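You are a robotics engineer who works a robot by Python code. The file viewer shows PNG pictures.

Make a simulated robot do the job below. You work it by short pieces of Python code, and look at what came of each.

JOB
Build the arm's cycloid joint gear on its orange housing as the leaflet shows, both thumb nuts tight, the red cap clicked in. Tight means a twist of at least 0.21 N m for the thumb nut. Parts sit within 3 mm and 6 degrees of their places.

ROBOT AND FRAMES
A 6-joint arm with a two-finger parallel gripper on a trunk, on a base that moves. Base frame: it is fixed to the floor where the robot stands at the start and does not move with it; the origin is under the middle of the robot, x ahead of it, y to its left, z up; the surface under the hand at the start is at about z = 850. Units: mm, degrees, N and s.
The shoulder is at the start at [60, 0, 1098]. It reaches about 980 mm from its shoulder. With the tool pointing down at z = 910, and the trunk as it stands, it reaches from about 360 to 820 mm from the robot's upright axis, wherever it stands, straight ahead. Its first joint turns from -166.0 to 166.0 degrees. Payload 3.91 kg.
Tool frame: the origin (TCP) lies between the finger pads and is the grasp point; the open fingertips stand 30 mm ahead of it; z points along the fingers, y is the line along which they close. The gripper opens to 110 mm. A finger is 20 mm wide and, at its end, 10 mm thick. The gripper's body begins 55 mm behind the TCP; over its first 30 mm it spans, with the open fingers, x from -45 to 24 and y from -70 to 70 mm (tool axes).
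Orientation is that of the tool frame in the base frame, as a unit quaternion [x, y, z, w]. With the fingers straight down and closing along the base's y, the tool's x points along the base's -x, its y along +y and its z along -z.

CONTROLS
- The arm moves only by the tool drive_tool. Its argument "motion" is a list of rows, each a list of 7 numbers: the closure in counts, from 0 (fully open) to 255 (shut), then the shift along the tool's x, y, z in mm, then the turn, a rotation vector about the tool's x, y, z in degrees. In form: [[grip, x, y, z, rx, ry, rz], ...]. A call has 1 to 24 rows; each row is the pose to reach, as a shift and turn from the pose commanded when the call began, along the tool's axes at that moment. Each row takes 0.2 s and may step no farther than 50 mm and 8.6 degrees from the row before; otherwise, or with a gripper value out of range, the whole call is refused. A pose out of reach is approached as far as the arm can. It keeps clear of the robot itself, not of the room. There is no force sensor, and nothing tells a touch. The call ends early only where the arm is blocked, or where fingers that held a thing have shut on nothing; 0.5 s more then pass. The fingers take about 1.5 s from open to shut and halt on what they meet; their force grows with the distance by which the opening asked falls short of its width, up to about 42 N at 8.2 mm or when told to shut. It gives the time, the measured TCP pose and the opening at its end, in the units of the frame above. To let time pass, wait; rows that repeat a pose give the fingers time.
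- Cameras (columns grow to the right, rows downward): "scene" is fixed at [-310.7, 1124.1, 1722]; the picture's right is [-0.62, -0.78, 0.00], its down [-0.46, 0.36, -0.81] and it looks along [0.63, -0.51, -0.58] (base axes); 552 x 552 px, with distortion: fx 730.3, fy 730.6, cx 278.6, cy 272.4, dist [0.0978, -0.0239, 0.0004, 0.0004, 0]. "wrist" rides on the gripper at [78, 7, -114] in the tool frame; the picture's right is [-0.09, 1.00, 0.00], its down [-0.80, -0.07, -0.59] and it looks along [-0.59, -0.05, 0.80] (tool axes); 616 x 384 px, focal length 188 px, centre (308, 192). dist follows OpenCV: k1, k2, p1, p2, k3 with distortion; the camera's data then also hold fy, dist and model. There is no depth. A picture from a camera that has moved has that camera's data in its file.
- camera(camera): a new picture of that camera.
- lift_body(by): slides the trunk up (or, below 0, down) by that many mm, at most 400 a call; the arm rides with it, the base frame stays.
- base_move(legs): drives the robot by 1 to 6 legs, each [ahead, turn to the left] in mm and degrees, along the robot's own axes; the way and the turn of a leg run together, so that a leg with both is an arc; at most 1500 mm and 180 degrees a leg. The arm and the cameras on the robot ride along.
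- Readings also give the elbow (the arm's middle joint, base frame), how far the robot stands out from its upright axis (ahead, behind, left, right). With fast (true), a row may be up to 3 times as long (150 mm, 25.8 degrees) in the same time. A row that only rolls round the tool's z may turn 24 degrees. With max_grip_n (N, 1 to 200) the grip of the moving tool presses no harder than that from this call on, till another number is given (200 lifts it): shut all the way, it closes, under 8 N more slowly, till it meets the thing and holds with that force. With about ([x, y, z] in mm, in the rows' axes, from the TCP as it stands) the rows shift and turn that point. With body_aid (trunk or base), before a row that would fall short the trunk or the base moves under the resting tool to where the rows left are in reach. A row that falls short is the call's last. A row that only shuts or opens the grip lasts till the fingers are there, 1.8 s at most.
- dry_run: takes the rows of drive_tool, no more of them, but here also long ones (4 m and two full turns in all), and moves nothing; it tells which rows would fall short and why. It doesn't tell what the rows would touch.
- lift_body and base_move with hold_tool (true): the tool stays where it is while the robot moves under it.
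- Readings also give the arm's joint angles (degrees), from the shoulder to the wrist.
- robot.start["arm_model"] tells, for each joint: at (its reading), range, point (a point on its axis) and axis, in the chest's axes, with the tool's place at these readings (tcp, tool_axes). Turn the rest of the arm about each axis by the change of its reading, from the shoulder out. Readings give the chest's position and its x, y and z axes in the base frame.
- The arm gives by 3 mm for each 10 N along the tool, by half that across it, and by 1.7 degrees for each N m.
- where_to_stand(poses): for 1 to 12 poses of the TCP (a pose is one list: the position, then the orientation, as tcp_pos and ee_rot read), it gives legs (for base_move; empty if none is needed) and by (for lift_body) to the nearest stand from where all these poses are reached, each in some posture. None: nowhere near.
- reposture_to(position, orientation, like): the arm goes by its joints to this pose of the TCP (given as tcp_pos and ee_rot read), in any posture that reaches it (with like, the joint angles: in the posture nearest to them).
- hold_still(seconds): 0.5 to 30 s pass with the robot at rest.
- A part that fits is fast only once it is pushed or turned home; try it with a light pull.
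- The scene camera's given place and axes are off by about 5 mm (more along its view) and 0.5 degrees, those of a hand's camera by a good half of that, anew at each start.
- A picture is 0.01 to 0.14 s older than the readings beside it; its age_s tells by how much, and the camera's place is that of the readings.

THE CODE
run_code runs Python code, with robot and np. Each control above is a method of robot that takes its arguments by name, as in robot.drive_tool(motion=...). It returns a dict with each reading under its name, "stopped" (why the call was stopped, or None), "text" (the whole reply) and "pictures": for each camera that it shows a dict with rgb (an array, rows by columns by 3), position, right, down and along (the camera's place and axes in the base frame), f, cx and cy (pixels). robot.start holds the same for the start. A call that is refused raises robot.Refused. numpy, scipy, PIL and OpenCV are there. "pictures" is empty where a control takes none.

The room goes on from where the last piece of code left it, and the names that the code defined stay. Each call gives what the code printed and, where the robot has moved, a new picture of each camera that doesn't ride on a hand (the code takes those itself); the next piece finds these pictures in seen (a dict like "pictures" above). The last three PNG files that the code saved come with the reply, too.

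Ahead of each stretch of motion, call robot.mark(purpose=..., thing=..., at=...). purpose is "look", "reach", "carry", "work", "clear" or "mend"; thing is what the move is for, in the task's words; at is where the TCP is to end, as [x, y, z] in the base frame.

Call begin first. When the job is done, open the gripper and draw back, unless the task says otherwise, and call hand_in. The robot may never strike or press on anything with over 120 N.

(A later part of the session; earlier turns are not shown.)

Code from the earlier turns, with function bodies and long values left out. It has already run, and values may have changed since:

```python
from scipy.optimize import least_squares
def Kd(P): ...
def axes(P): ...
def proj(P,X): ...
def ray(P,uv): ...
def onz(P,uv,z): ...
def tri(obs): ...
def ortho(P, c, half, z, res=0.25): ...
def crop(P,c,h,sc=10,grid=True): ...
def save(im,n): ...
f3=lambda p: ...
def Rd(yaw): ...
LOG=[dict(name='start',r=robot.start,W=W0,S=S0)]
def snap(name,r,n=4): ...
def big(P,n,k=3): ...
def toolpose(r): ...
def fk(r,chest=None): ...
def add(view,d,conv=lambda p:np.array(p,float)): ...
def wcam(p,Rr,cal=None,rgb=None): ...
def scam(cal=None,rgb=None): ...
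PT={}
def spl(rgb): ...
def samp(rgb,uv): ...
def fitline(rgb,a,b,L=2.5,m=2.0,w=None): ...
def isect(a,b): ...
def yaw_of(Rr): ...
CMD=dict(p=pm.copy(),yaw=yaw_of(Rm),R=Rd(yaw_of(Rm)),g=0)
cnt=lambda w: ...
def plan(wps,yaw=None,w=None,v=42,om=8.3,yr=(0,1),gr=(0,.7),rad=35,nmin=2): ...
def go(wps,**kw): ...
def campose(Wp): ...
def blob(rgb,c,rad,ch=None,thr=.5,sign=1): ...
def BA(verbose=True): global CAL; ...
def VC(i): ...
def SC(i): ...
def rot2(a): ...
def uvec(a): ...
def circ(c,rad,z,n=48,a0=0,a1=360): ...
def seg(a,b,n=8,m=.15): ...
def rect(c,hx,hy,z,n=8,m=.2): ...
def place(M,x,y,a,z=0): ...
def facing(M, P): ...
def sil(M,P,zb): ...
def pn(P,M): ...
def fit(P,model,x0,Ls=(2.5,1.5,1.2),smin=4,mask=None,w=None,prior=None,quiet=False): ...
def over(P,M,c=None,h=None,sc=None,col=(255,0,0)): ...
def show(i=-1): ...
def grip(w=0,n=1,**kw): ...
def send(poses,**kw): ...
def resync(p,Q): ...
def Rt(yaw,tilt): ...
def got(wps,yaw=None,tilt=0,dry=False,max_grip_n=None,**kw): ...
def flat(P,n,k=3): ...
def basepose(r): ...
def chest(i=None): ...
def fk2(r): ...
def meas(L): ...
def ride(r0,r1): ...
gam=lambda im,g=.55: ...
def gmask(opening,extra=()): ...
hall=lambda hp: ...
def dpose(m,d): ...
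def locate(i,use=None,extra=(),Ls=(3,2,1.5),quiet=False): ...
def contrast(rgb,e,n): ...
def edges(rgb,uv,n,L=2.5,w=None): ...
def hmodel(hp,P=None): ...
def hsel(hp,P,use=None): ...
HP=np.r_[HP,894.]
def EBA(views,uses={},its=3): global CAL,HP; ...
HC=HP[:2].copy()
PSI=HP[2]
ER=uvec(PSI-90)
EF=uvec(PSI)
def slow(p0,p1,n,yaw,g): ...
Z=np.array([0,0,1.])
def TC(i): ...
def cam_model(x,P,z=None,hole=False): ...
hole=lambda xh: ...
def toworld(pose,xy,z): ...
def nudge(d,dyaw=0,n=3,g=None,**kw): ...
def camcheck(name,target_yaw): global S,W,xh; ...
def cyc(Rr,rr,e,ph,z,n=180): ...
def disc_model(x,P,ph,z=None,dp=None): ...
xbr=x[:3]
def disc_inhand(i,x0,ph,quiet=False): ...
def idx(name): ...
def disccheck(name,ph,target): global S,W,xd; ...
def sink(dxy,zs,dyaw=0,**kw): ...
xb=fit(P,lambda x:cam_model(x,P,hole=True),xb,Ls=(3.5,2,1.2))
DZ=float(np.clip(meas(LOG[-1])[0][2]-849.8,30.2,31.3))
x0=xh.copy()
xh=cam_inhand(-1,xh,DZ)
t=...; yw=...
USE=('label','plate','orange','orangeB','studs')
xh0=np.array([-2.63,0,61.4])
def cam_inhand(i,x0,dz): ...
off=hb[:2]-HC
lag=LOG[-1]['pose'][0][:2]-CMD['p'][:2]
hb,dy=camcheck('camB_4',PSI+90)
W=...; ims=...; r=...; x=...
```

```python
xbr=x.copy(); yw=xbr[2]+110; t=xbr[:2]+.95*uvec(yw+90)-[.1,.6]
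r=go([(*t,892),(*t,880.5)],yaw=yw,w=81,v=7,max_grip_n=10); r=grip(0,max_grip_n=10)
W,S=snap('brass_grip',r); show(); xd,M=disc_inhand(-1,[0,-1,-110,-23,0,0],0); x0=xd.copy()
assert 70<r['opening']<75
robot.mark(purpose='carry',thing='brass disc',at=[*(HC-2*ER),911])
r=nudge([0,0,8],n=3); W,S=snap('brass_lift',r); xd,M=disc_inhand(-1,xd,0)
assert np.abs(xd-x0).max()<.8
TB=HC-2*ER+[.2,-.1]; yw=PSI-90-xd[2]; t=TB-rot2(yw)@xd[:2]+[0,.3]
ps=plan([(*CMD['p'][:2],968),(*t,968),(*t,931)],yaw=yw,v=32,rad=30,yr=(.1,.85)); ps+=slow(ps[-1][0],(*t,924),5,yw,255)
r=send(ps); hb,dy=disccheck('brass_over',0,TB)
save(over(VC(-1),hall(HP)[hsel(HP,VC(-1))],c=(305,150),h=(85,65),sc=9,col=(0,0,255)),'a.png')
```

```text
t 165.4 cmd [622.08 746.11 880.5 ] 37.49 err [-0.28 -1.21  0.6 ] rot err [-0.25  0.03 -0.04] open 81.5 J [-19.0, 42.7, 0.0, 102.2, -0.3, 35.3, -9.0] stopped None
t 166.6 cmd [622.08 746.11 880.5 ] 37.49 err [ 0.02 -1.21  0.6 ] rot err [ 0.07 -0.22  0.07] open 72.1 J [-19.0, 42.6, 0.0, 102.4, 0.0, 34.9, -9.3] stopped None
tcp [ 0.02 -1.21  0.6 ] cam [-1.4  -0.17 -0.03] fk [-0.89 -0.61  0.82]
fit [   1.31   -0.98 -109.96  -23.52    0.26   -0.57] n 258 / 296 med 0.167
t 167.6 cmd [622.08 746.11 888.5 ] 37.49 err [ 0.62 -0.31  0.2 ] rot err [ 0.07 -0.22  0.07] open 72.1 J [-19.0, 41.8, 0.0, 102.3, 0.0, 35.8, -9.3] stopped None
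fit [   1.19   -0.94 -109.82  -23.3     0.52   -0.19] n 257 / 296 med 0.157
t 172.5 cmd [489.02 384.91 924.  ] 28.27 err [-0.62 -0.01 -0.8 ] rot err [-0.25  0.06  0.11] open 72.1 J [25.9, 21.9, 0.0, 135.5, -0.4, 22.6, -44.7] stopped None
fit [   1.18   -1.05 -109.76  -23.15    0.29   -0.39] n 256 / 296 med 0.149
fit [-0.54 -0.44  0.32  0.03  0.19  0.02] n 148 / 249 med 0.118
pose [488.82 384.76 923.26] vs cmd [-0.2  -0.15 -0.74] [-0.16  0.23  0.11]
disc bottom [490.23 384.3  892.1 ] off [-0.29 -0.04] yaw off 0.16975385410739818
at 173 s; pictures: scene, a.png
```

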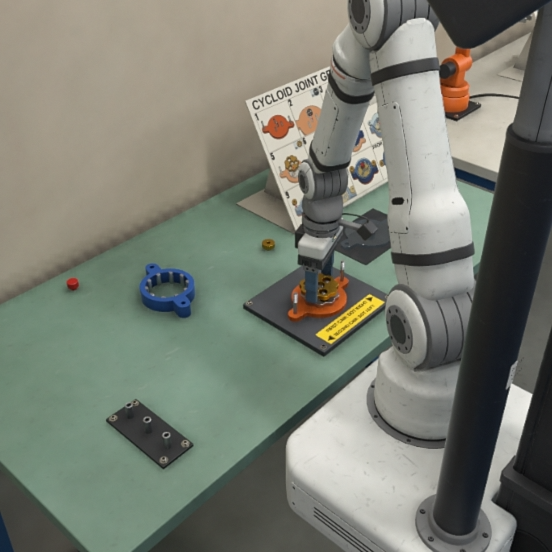

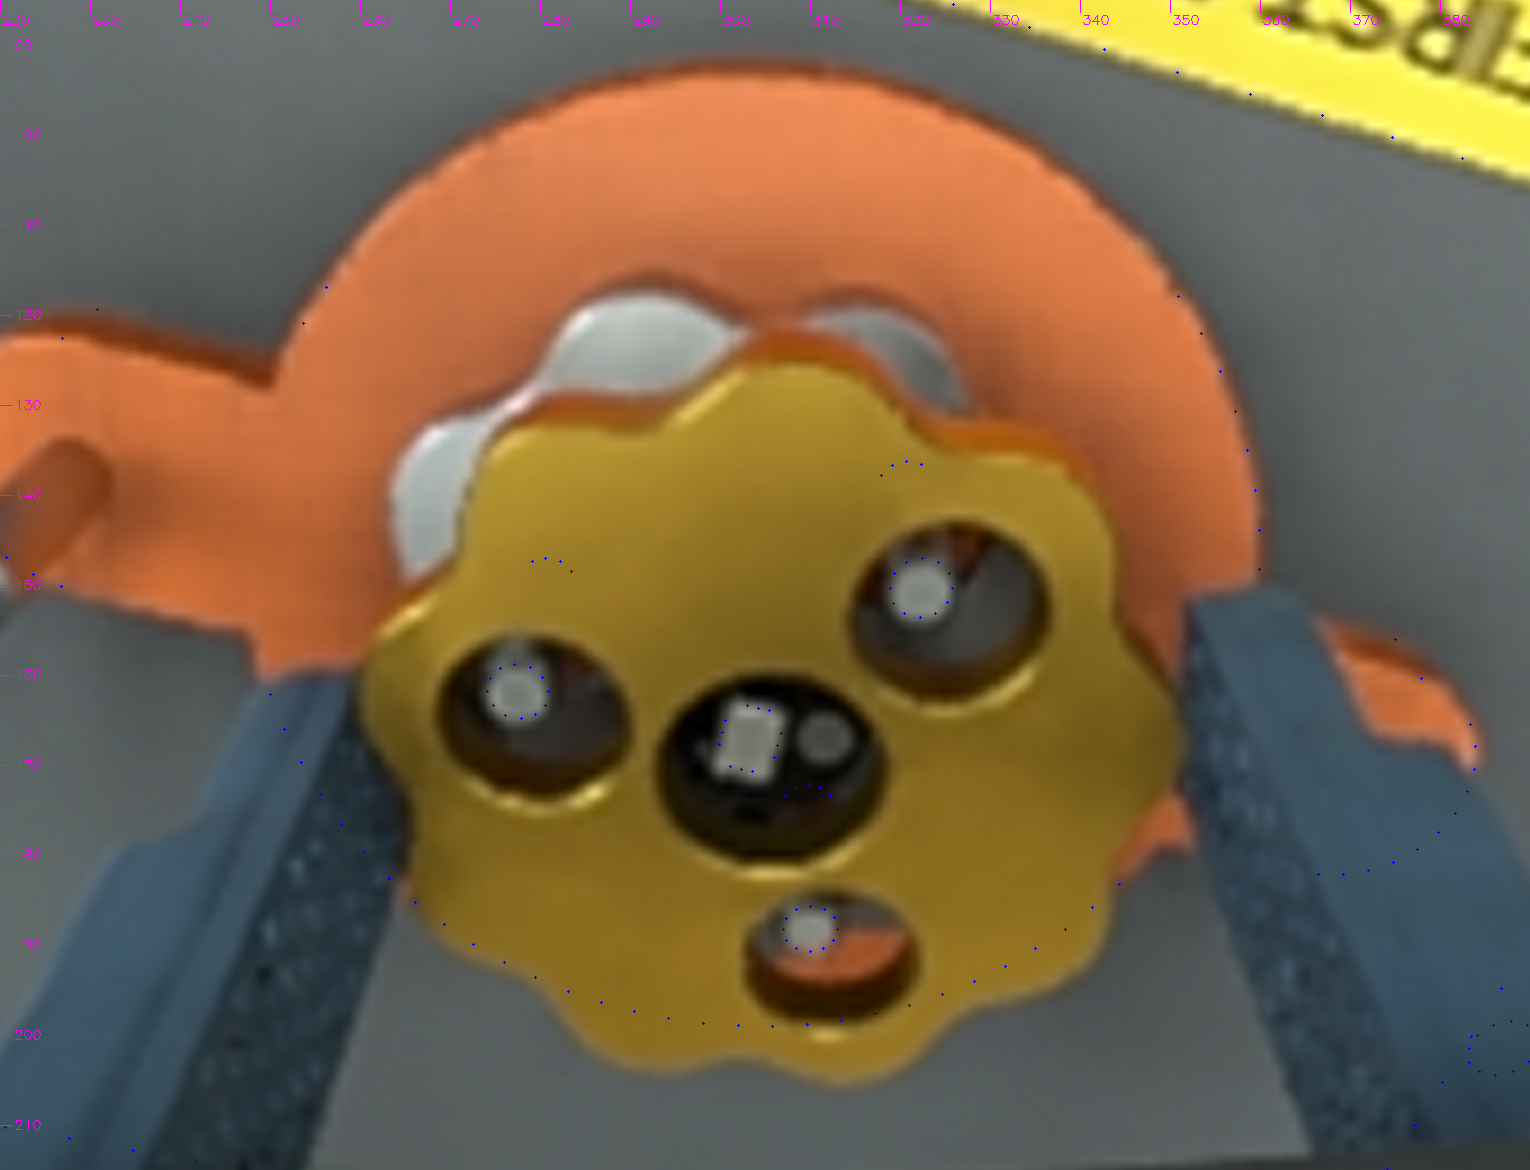

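```python
r=sink([.15,.1],(1,2.2,3.4,4.8,6.6,8.6,10.6,12,12.9,13.3),0)
hb,dy=disccheck('brass_2',0,HC-2*ER); show(); save(gam(crop(W,(305,160),(70,55),11)[0],.8),'b.png')
def sleeve_model(x,P,ro=6,ri=3.7): return np.vstack([circ(x[:2],ro,x[2],32),circ(x[:2],ri,x[2],24)])
for v in (1,2,3,7):
    P=VC(v)
    for k in('sl1','sl2','sl3'):
        if gmask(LOG[v]['r']['opening'])(proj(P,PT[k]))[0]: print(v,k,end=' '); fit(P,lambda x:sleeve_model([x[0],x[1],880.9],P,x[2],x[3]),[*PT[k][:2],6,3.5])
```

```text
t 174.7 cmd [489.17 385.01 910.7 ] 28.27 err [0.53 0.59 1.4 ] rot err [-0.25  0.06  0.11] open 72.1 J [25.8, 23.8, 0.0, 135.5, -0.4, 20.8, -44.7] stopped None
fit [   1.     -1.03 -110.08  -22.82    0.05   -0.58] n 247 / 296 med 0.18
fit [ 0.41 -1.49  0.17  0.02  0.28 -0.07] n 145 / 251 med 0.124
pose [490.04 384.71 911.93] vs cmd [ 0.87 -0.3   1.23] [-0.16  0.39  0.07]
disc bottom [491.19 384.19 881.1 ] off [ 0.88 -0.25] yaw off -0.18260701318358485
tcp [0.53 0.59 1.4 ] cam [0.18 2.53 0.3 ] fk [0.59 0.41 1.41]
1 sl1 fit [463.02 802.27   3.59   3.59] n 56 / 56 med 0.052
1 sl2 fit [418.71 795.81   3.62   3.61] n 56 / 56 med 0.061
1 sl3 fit [373.54 789.21   4.81   3.49] n 55 / 56 med 0.216
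2 sl3 fit [373.27 790.67   4.     4.  ] n 56 / 56 med 0.085
3 sl3 fit [374.17 789.73   5.48   3.78] n 52 / 56 med 0.256
7 sl1 fit [461.23 801.84   4.75   4.76] n 54 / 56 med 0.132
7 sl2 fit [417.2  795.12   4.76   4.74] n 55 / 56 med 0.169
7 sl3 fit [374.13 789.34   5.92   3.58] n 56 / 56 med 0.11
at 175 s; pictures: scene, b.png
```

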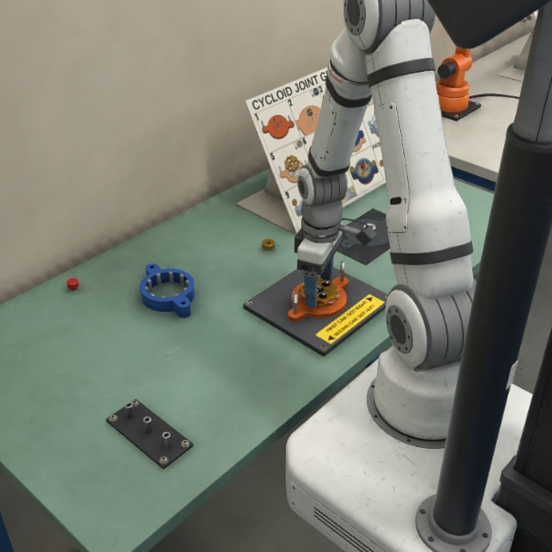

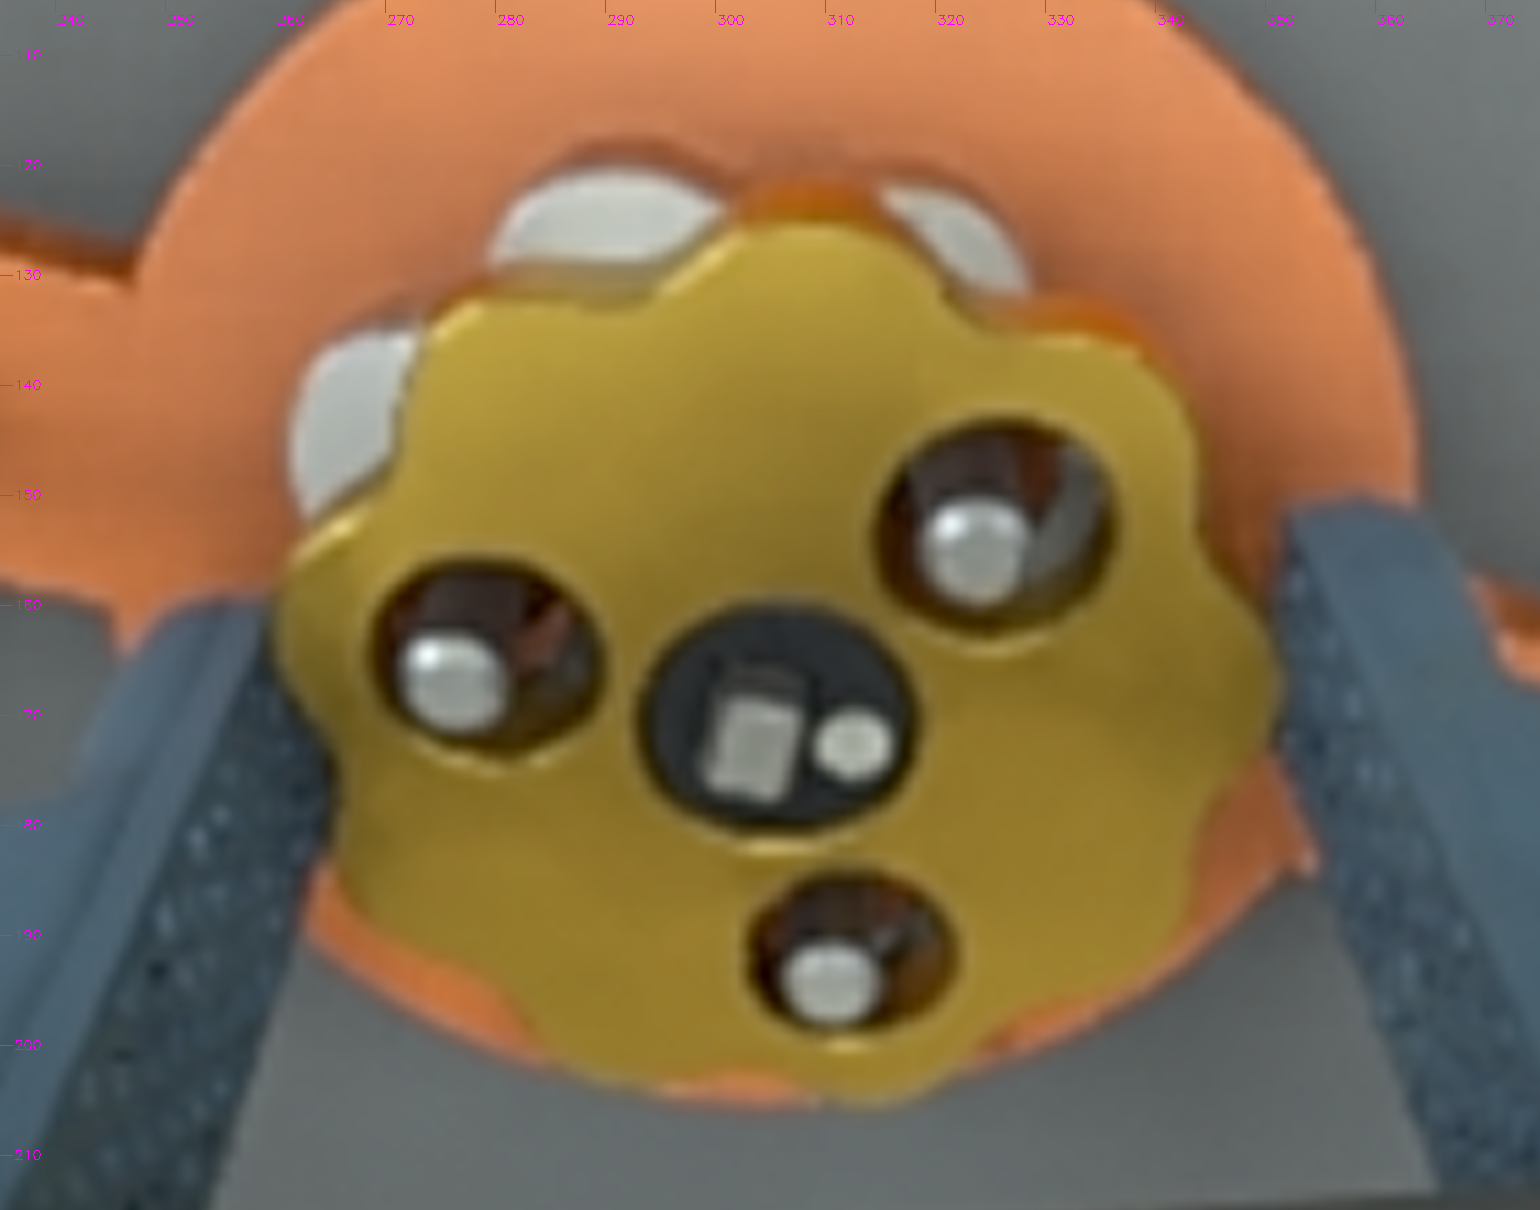

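```python
r=nudge([-.4,.05,-.2],.1,n=2)
robot.mark(purpose='clear',thing='brass disc',at=[*CMD['p'][:2],945])
r=grip(79); W,S=snap('brass_rel',r); locate(-1,extra=LOG[-2]['extra'],use=USE); P=VC(-1)
x=fit(P,lambda x:disc_model(x,P,0,z=x[3]),[*(HC-2*ER),PSI-90,880],mask=gmask(80)); print(x[:2]-HC+2*ER,x[2]-PSI+90); xbrass=x
save(over(P,np.vstack([disc_model(x,P,0,z=x[3]),disc_model([*(HC+2*ER),PSI-90],P,20,z=871.5)[:180]]),h=60,sc=10),'a.png')
```

```text
t 175.3 cmd [488.77 385.06 910.5 ] 28.37 err [1.03 0.54 1.6 ] rot err [-0.11 -0.03  0.01] open 72.1 J [25.8, 23.7, 0.0, 135.5, -0.4, 20.9, -44.7] stopped None
t 175.9 cmd [488.77 385.06 910.5 ] 28.37 err [1.53 0.24 1.  ] rot err [-0.11 -0.03  0.01] open 79.0 J [25.8, 23.8, 0.0, 135.5, -0.5, 20.7, -44.5] stopped None
fit [-0.37 -0.43 -0.05 -0.01  0.32 -0.01] n 146 / 252 med 0.106
pose [490.18 384.66 911.2 ] vs cmd [ 1.41 -0.4   0.7 ] [-0.14  0.35 -0.04]
fit [491.16 384.13 -81.69 881.37] n 281 / 296 med 0.192
[ 0.85 -0.32] -0.13833211929284062
at 176 s; pictures: scene, a.png
```

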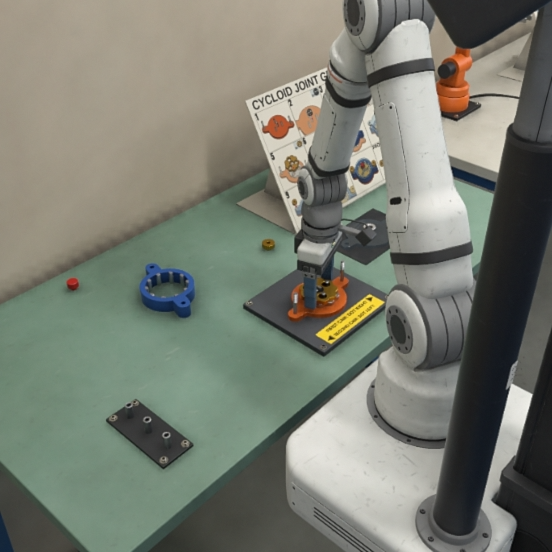

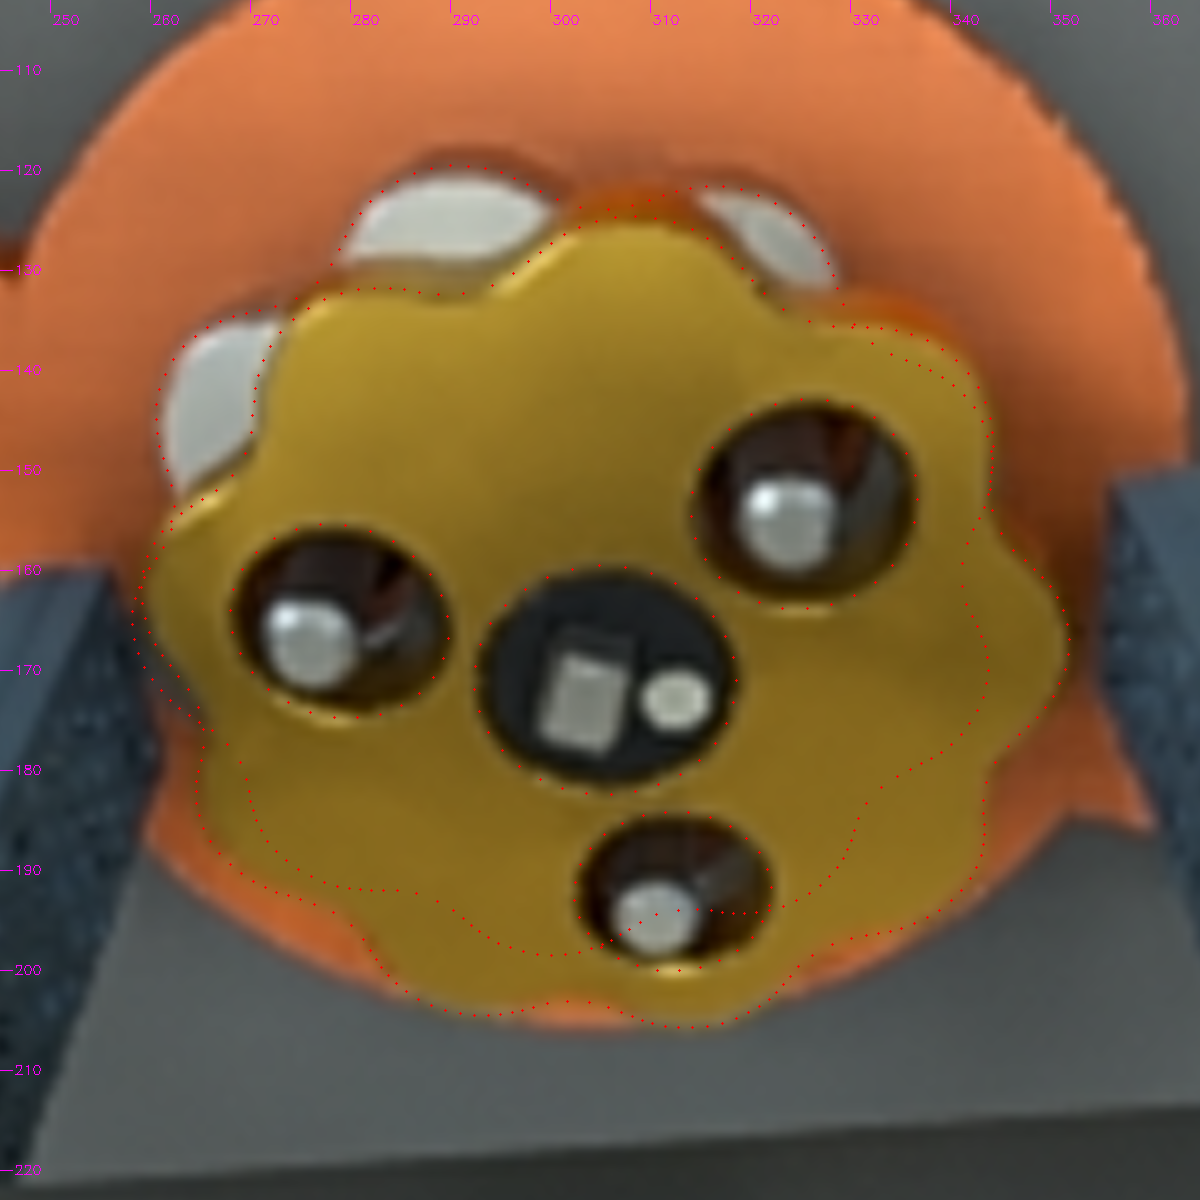

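```python
SL=[np.array([462.6,803.0]),np.array([418.2,796.4]),np.array([373.7,789.8])]
def sleeve_model(x,P=None,ro=5.6,ri=3.7): return np.vstack([circ(x[:2],ro,x[2],32),circ(x[:2],ri,x[2],24)*[1,1,1,-1,-1,1]])
WN=[-.58,-.58,-.58]
def find_sleeve(P,c,z):
    u=blob(P['rgb'],proj(P,[*c,z])[0],10,thr=.7); c=onz(P,u,z)[:2]
    return fit(P,lambda x:sleeve_model([x[0],x[1],z],P,x[2],x[3]),[*c,5.6,3.7],w=WN)
def to_sleeve(k,yw):
    global r,W,S
    robot.mark(purpose='reach',thing='sleeve %d'%(k+1),at=[*SL[k],900])
    r=go([(*CMD['p'][:2],972),(*SL[k],966),(*SL[k],921)],yaw=yw,w=30,yr=(.15,.85),gr=(.12,.6),rad=32,v=40)
    W,S=snap('sl%d_hover'%k,r); show(); P=VC(-1); x=find_sleeve(P,SL[k],880.9)
    return x,over(P,sleeve_model([x[0],x[1],880.9],P,x[2],x[3]),h=30,sc=14)
x,im=to_sleeve(0,72); save(im,'b.png'); big(W,'w.png')
```

```text
t 179.4 cmd [462.6 803.  921. ] 72.0 err [2.  1.3 0.8] rot err [-0.16  0.03  0.02] open 34.4 J [-35.2, 29.6, 0.0, 120.0, 0.1, 30.4, -27.7] stopped None
tcp [2.  1.3 0.8] cam [2.39 2.62 2.13] fk [2.16 1.57 2.1 ]
fit [463.34 803.42   5.64   4.14] n 56 / 56 med 0.064
at 179 s; pictures: scene, b.png, w.png
```

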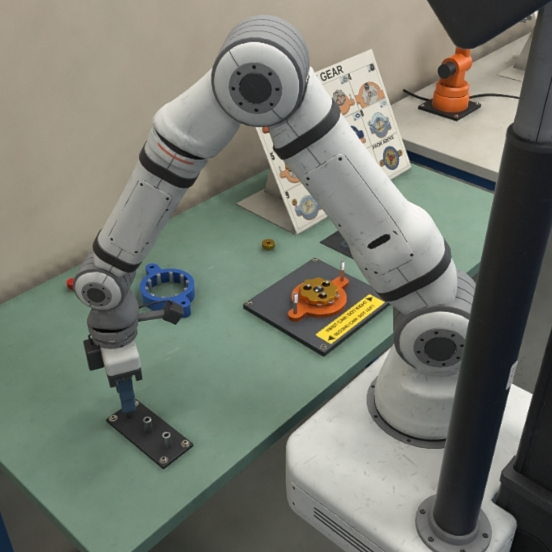

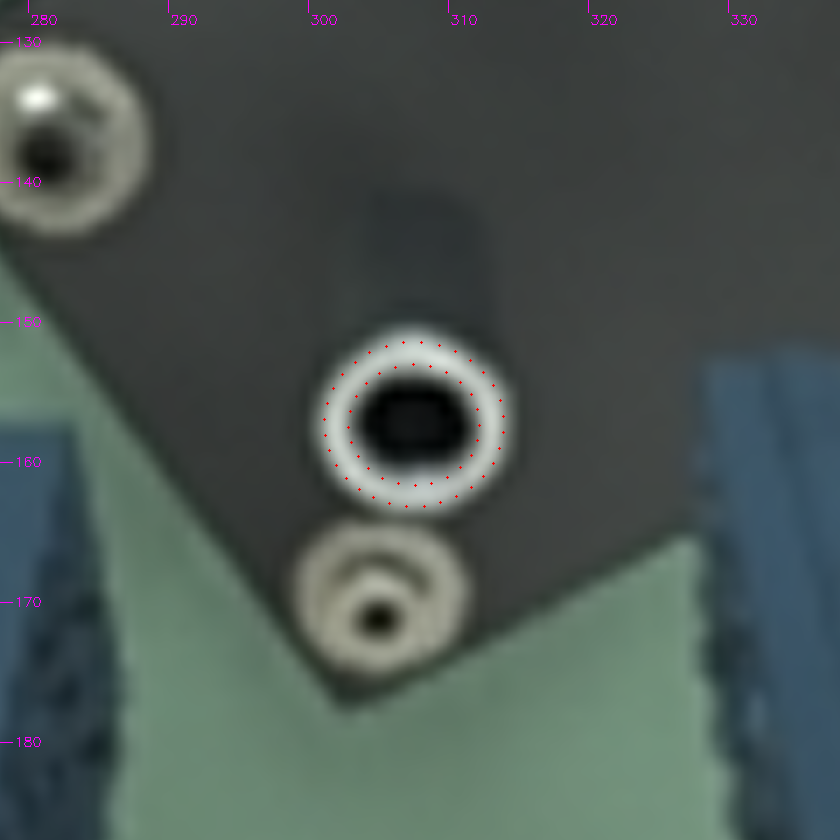

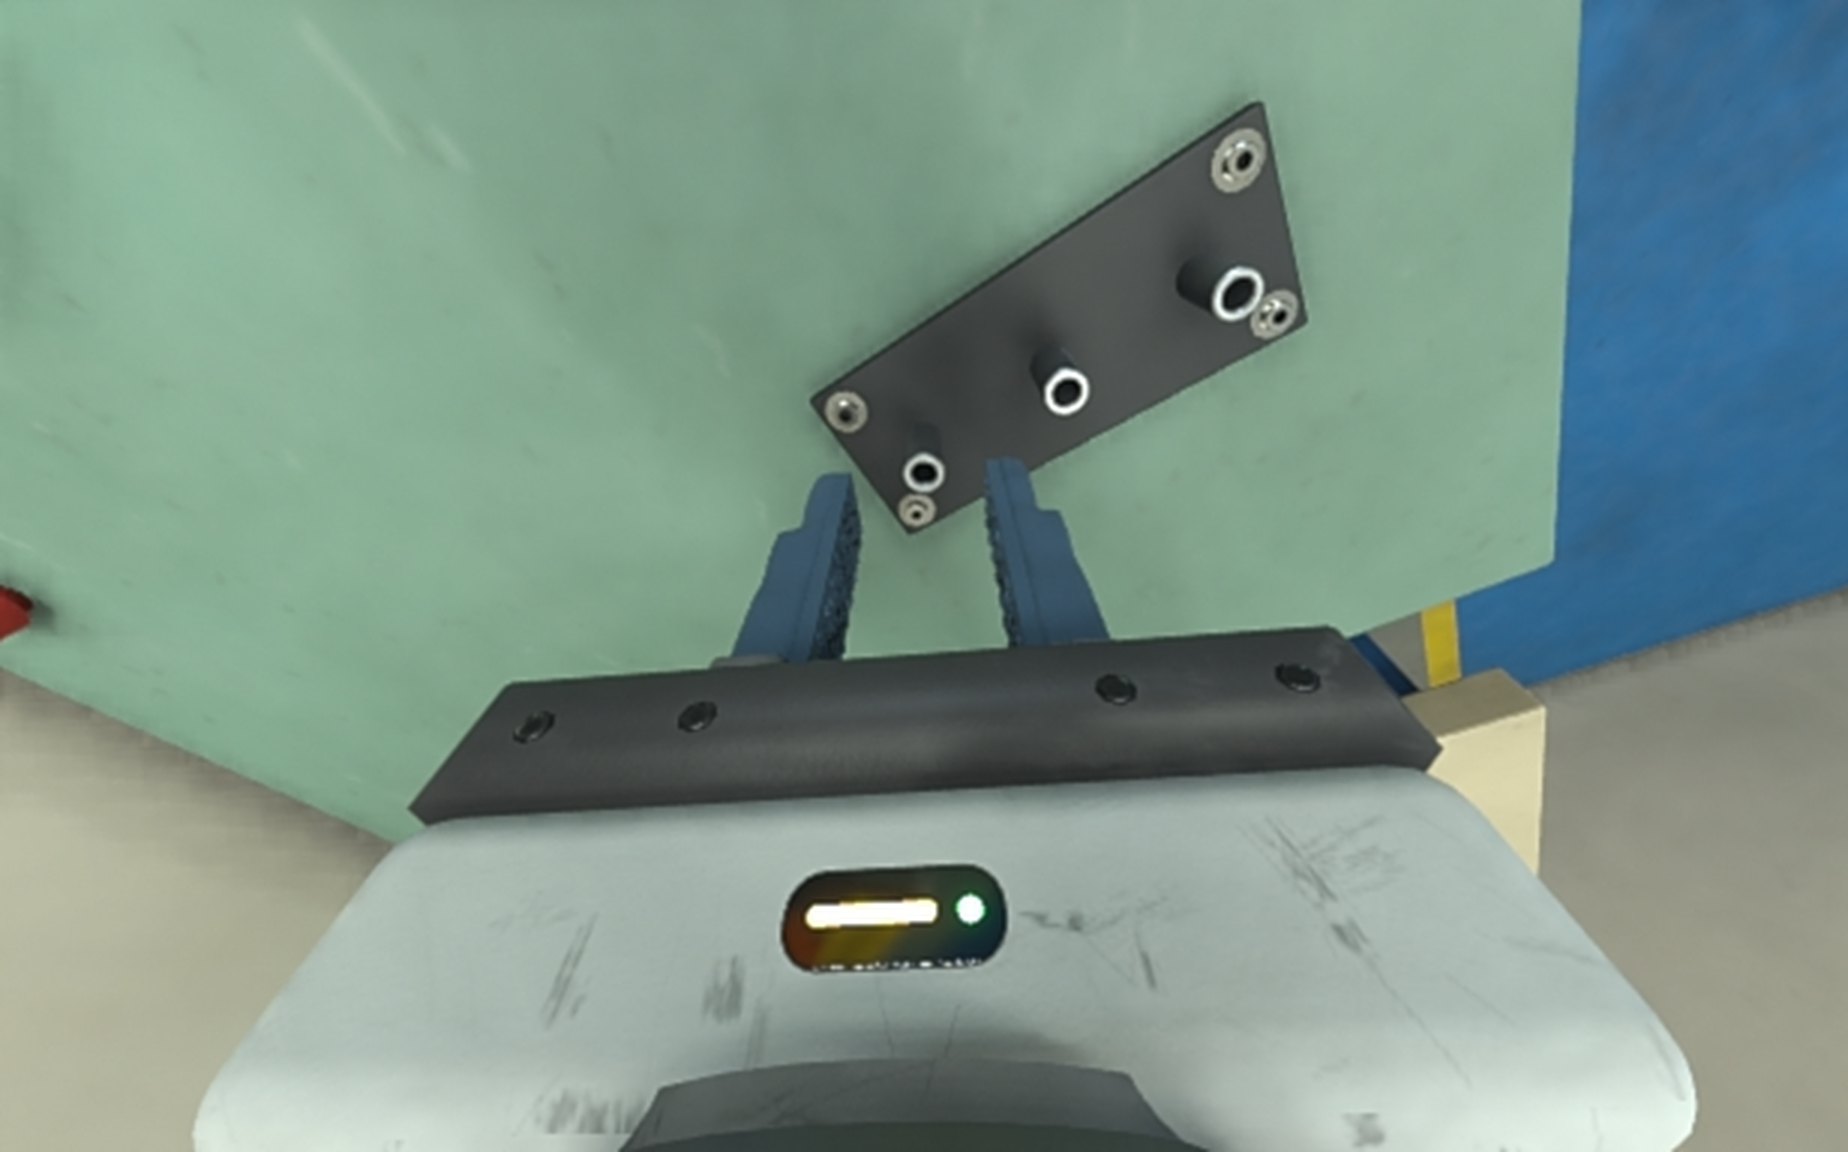

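```python
t=x[:2]-[.8,.7]
r=go([(*t,911),(*t,899.3)],w=20,v=6,max_grip_n=6)
W,S=snap('sl0_down',r); show()
RP=np.array([418.2,796.6,8.45,70,28,856,880.9,5.64,4.1,*SL[0],*SL[1],*SL[2]])
def rack_model(rp):
    return np.vstack([place(rect((0,0),rp[3],rp[4],rp[5],24,.1),*rp[:3]),place(rect((0,0),rp[3],rp[4],849.8,24,.1),*rp[:3])]+[sleeve_model([rp[9+2*k],rp[10+2*k],rp[6]],None,rp[7],rp[8]) for k in range(3)])
def rack_edges(P,opening,present,L):
    M=rack_model(RP); uv,n=pn(P,M); fc=facing(M[:96],P); wd=np.abs(((uv[96:192]-uv[:96])*n[:96]).sum(1))
    k=np.r_[~fc,fc,np.repeat(present,56)].astype(bool)
    e1,s1=edges(P['rgb'],uv[:192],n[:192],L,[.58]*3); e2,s2=edges(P['rgb'],uv[192:],n[192:],L,WN)
    e=np.vstack([e1,e2]); s=np.r_[s1,s2]; k&=(s>12)&gmask(opening)(uv); return k,e[k],n[k]
def RBA(views,free=True):
    global RP
    for L in (3.5,2,1.5):
        data=[(*rack_edges(VC(v),LOG[v]['r']['opening'],pr,L),meas(LOG[v])) for v,pr in views]
        def f(x):
            M=rack_model(x[:15] if free else RP); D=x[15:].reshape(-1,6); res=[(D/[.8,.8,.8,.07,.07,.07]).ravel(),(x[:15]-RP)/10]
            for (k,e,n,m),d in zip(data,D): res.append(((proj(wcam(*dpose(m,d)),M[k,:3])-e)*n).sum(1)/.3)
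            return np.concatenate(res)
        s=least_squares(f,np.r_[RP,np.zeros(6*len(views))],loss='soft_l1',x_scale='jac'); D=s.x[15:].reshape(-1,6)
        if free: RP=s.x[:15]
        for (v,pr),m,d in zip(views,data,D): LOG[v]['pose']=dpose(m[3],d)
    print(RP if free else '',np.median(np.abs(s.fun))*.3); print(D)
RBA([(v,[1,1,1]) for v in (1,2,3,7,idx('sl0_hover'),idx('sl0_down'))])
print('tcp',LOG[-1]['pose'][0],'sleeve in hand frame',rot2(-CMD['yaw'])@(RP[9:11]-LOG[-1]['pose'][0][:2]))
save(over(VC(-1),rack_model(RP),c=(360,120),h=(110,100),sc=6),'a.png')
```

```text
t 181.0 cmd [462.54 802.72 899.3 ] 72.0 err [0.36 2.28 0.7 ] rot err [-0.13  0.19  0.02] open 19.3 J [-35.2, 32.2, 0.0, 120.5, 0.2, 27.4, -27.8] stopped None
tcp [0.36 2.28 0.7 ] cam [1.28 1.75 0.31] fk [0.8  0.43 1.46]
[418.45 797.02   8.46  70.16  29.99 854.24 880.61   5.71   4.02 463.05 803.65 418.35 797.08 373.67 790.34] 0.13589174002958493
[[-0.23  0.39  0.14  0.03 -0.02  0.03]
 [ 0.4  -0.29 -0.   -0.01  0.01  0.01]
 [ 0.21 -0.24  0.26 -0.01 -0.03 -0.  ]
 [-0.33  1.72 -0.08  0.03 -0.02  0.03]
 [-0.29  0.11  0.11 -0.    0.03 -0.08]
 [ 0.25 -1.32  0.08 -0.04  0.06 -0.01]]
tcp [463.59 802.82 900.16] sleeve in hand frame [0.62 0.76]
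at 181 s; pictures: scene, a.png
```

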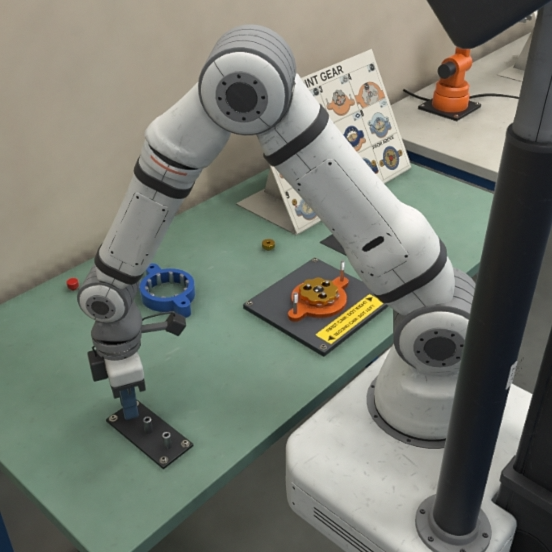

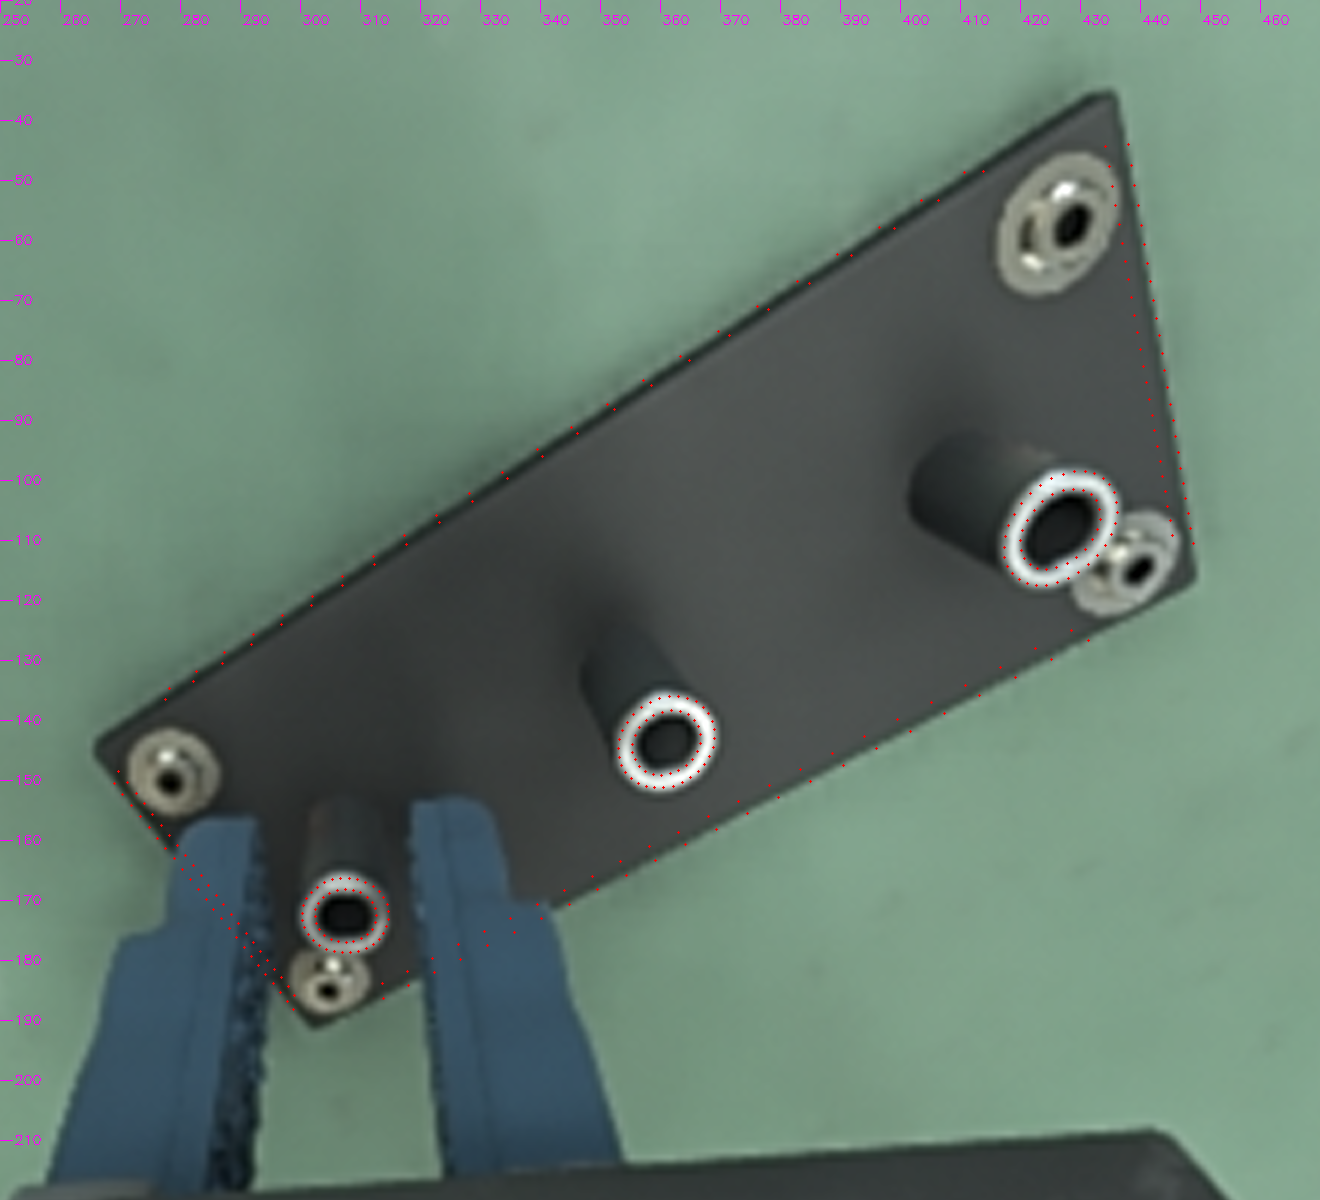

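```python
def sleeve_inhand(i,x0,dz):
    P=TC(i); return fit(P,lambda x:sleeve_model([x[0],x[1],-dz],None,x[2],x[3]),[x0[0],x0[1],5.7,4],w=WN)
def pick_sleeve(k,present):
    global r,W,S,DZ,xs
    r=grip(0,max_grip_n=6); W,S=snap('sl%d_grip'%k,r); RBA([(len(LOG)-1,present)],False)
    pp=LOG[-1]['pose'][0]; DZ=pp[2]-RP[6]; e=rot2(-CMD['yaw'])@(RP[9+2*k:11+2*k]-pp[:2]); print('DZ',DZ,'expected',e)
    xs=sleeve_inhand(-1,[e[0],0],DZ); ims=[gam(crop(W,(307,165),24,11)[0],.6)]
    assert 10<r['opening']<13
    robot.mark(purpose='carry',thing='sleeve %d'%(k+1),at=[*PIN[k],921])
    r=go([CMD['p']+[0,0,24]],v=7); W,S=snap('sl%d_lift'%k,r); xs=sleeve_inhand(-1,xs,DZ); ims.append(gam(crop(W,(307,165),24,11)[0],.6))
    return ims
PIN=[HC+21.53*uvec(PSI+a) for a in(-90,30,150)]
ims=pick_sleeve(0,[0,1,1]); ims.append(gam(crop(S,proj(SC(-1),CMD['p']-Z*35)[0],24,11)[0],.7)); save(np.hstack(ims),'b.png')
```

```text
t 182.0 cmd [462.54 802.72 899.3 ] 72.0 err [0.46 2.38 0.2 ] rot err [-0.13  0.19  0.02] open 11.3 J [-35.2, 32.3, 0.0, 120.4, 0.2, 27.4, -27.8] stopped None
 0.09117868010075444
[[ 0.17 -1.44  0.16 -0.03  0.05 -0.02]]
DZ 19.19495171397466 expected [0.55 0.83]
fit [0.41 0.21 5.76 4.25] n 50 / 56 med 0.123
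t 183.4 cmd [462.54 802.72 923.3 ] 72.0 err [-0.54 -1.32 -1.5 ] rot err [-0.07  0.09  0.02] open 11.3 J [-35.1, 29.3, 0.0, 120.5, 0.1, 30.2, -27.8] stopped None
fit [0.36 0.19 5.71 4.19] n 53 / 56 med 0.166
at 183 s; pictures: scene, b.png
```

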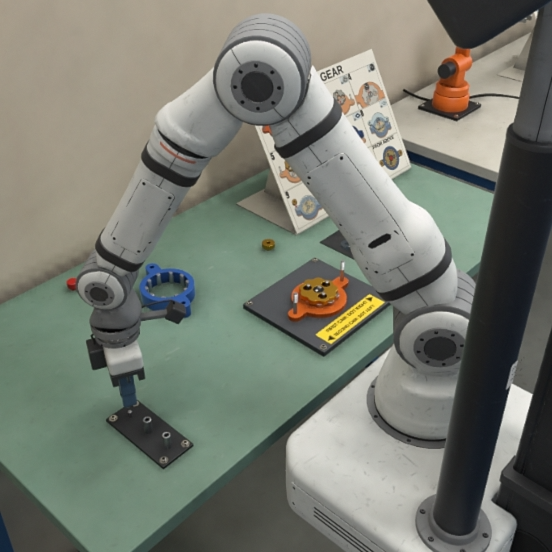

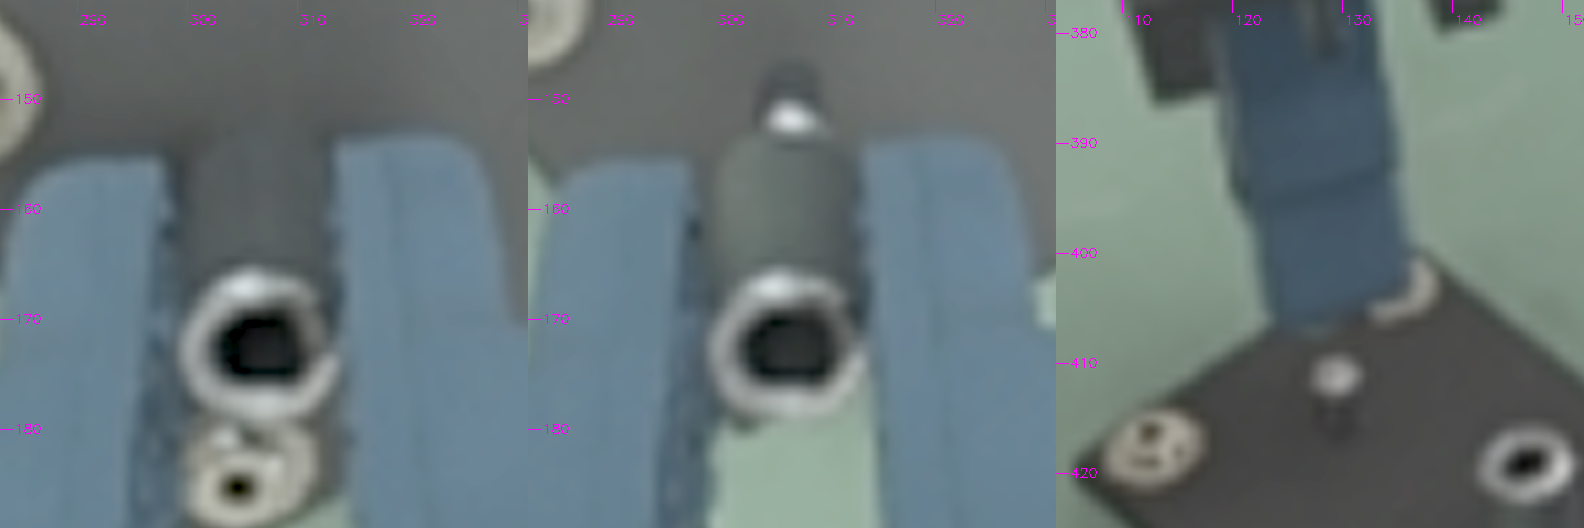

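```python
SLEN=26.
def sleevecheck(name,k):
    global xs,W,S
    W,S=snap(name,r); x=sleeve_inhand(-1,xs,DZ)
    pp,Q=locate(-1,use=USE)
    hb=toworld((pp,Q),xs[:2],-DZ-SLEN); print('sleeve bottom',hb,'off',hb[:2]-PIN[k],'slip',x[:2]-xs[:2])
    return hb,np.abs(x[:2]-xs[:2]).max()
def sl_im(): return gam(over(TC(-1),circ(xs[:2],5.75,-DZ-SLEN,9,120,240),c=(307,162),h=28,sc=12),.7)
def carry_sleeve(k):
    global r
    yw=CMD['yaw']; t=PIN[k]-rot2(yw)@xs[:2]; zt=895.2+3.8+DZ+SLEN
    ps=plan([(*CMD['p'][:2],978),(*t,978),(*t,zt+7)],v=36,rad=28); ps+=slow(ps[-1][0],(*t,zt),5,yw,255)
    r=send(ps); return sleevecheck('sl%d_over'%k,k)
print(proj(TC(-1),[xs[0]-5.75,xs[1],-DZ-SLEN]))
hb,sl=carry_sleeve(0); save(sl_im(),'a.png')
```

```text
[[306.28 151.96]]
t 188.0 cmd [493.84 360.77 944.19] 72.0 err [ 0.26  0.13 -0.59] rot err [-0.13  0.19  0.02] open 11.3 J [29.4, 19.9, 0.0, 133.0, -0.1, 27.2, -92.1] stopped None
fit [ 0.85 -0.07  5.48  4.2 ] n 49 / 56 med 0.112
fit [-0.64 -1.04  0.35  0.23 -0.05  0.07] n 188 / 247 med 0.115
pose [493.5  359.65 944.74] vs cmd [-0.34 -1.12  0.55] [0.15 0.1  0.09]
sleeve bottom [493.35 360.18 899.55] off [-0.42 -0.99] slip [ 0.49 -0.26]
at 188 s; pictures: scene, a.png
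```

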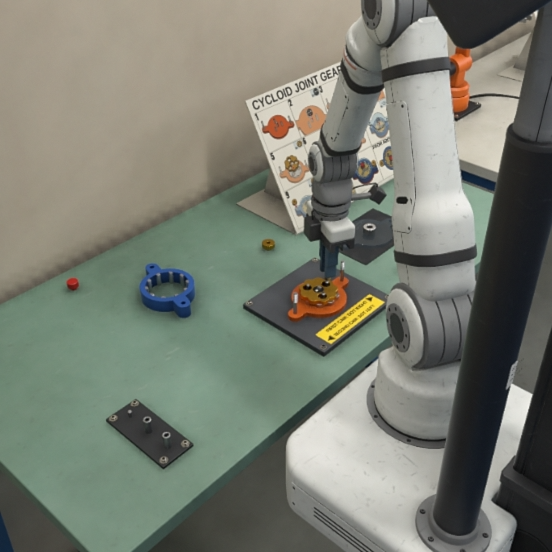

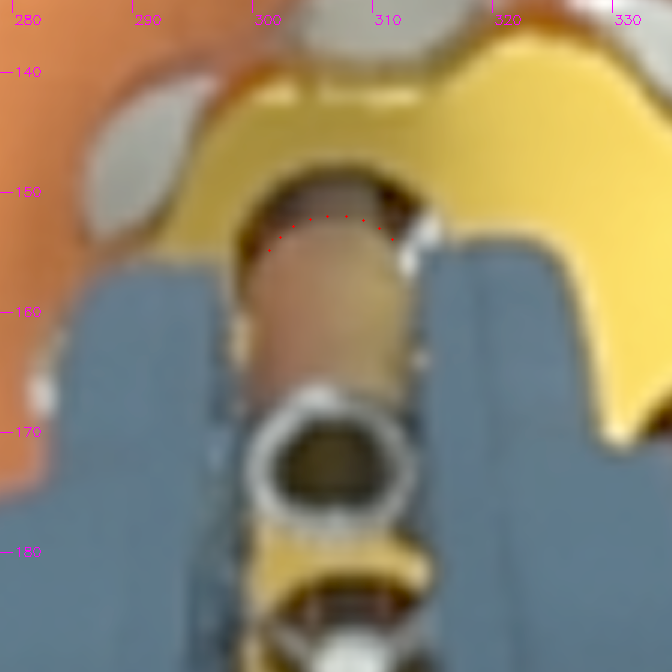

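```python
xs[:2]=[.6,.03]
r=sink([0,.1],(1,1.9,2.4)); hb,sl=sleevecheck('sl0_2',0); ims=[sl_im()]
off=hb[:2]-PIN[0]; lag=LOG[-1]['pose'][0][:2]-CMD['p'][:2]-[0,-.25]
if np.linalg.norm(off)<.75:
    r=sink(-(off-.5*lag),(.7,1.7,2.9,4.1,5.0,5.5)); hb,sl=sleevecheck('sl0_3',0); ims.append(sl_im())
save(np.hstack(ims),'b.png')
```

```text
t 188.9 cmd [493.84 360.87 941.79] 72.0 err [0.46 0.73 0.61] rot err [-0.13  0.19  0.02] open 11.3 J [29.2, 20.2, 0.0, 132.9, -0.2, 26.9, -91.9] stopped None
fit [ 0.82 -0.07  5.48  4.19] n 50 / 56 med 0.115
fit [-0.61 -1.04 -0.07  0.2  -0.    0.03] n 186 / 248 med 0.107
pose [494.53 360.45 942.58] vs cmd [ 0.7  -0.42  0.78] [0.12 0.11 0.07]
sleeve bottom [494.6  361.12 897.39] off [ 0.83 -0.05] slip [ 0.22 -0.1 ]
at 189 s; pictures: scene, b.png
```

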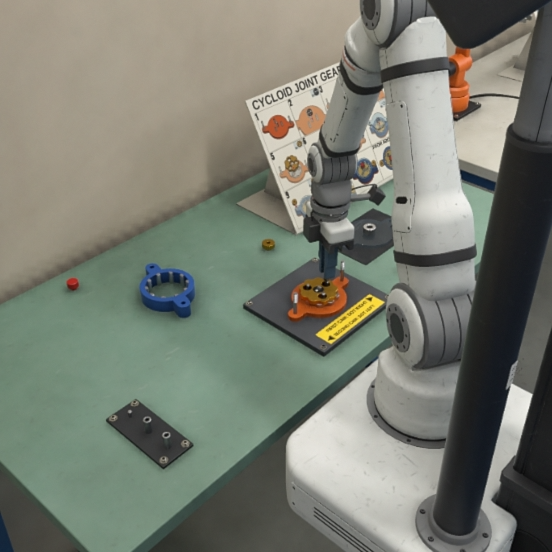

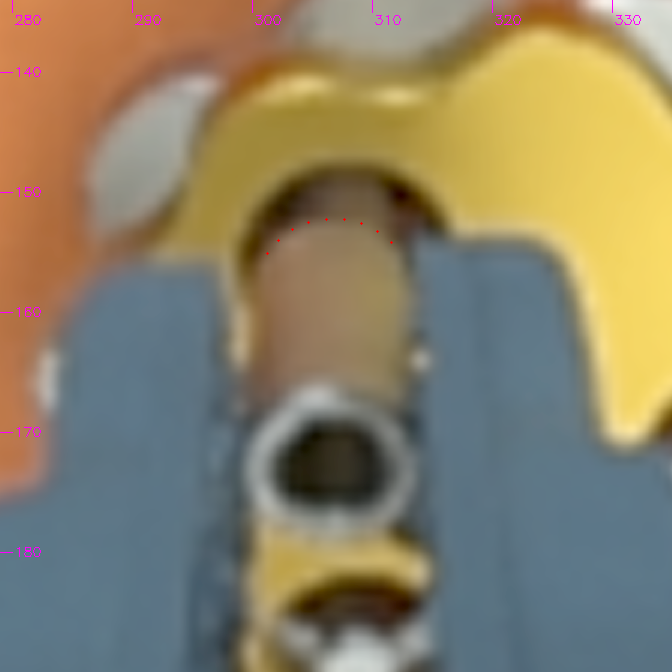

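```python
r=sink([-.6,0],(.4,1.0,2,3.2,4.4,5.3,5.8)); hb,sl=sleevecheck('sl0_3',0); save(sl_im(),'a.png')
```

```text
t 190.5 cmd [493.24 360.87 935.99] 72.0 err [ 0.36 -0.17 -0.09] rot err [-0.13  0.19  0.02] open 11.3 J [29.3, 21.1, 0.0, 133.3, -0.1, 25.7, -92.0] stopped None
fit [ 0.85 -0.06  5.54  4.2 ] n 53 / 56 med 0.115
fit [-0.67 -0.81  0.12  0.21 -0.04  0.03] n 185 / 249 med 0.126
pose [493.34 360.44 935.52] vs cmd [ 0.1  -0.43 -0.47] [0.17 0.12 0.07]
sleeve bottom [493.4  361.15 890.33] off [-0.37 -0.02] slip [ 0.25 -0.09]
at 190 s; pictures: scene, a.png
```

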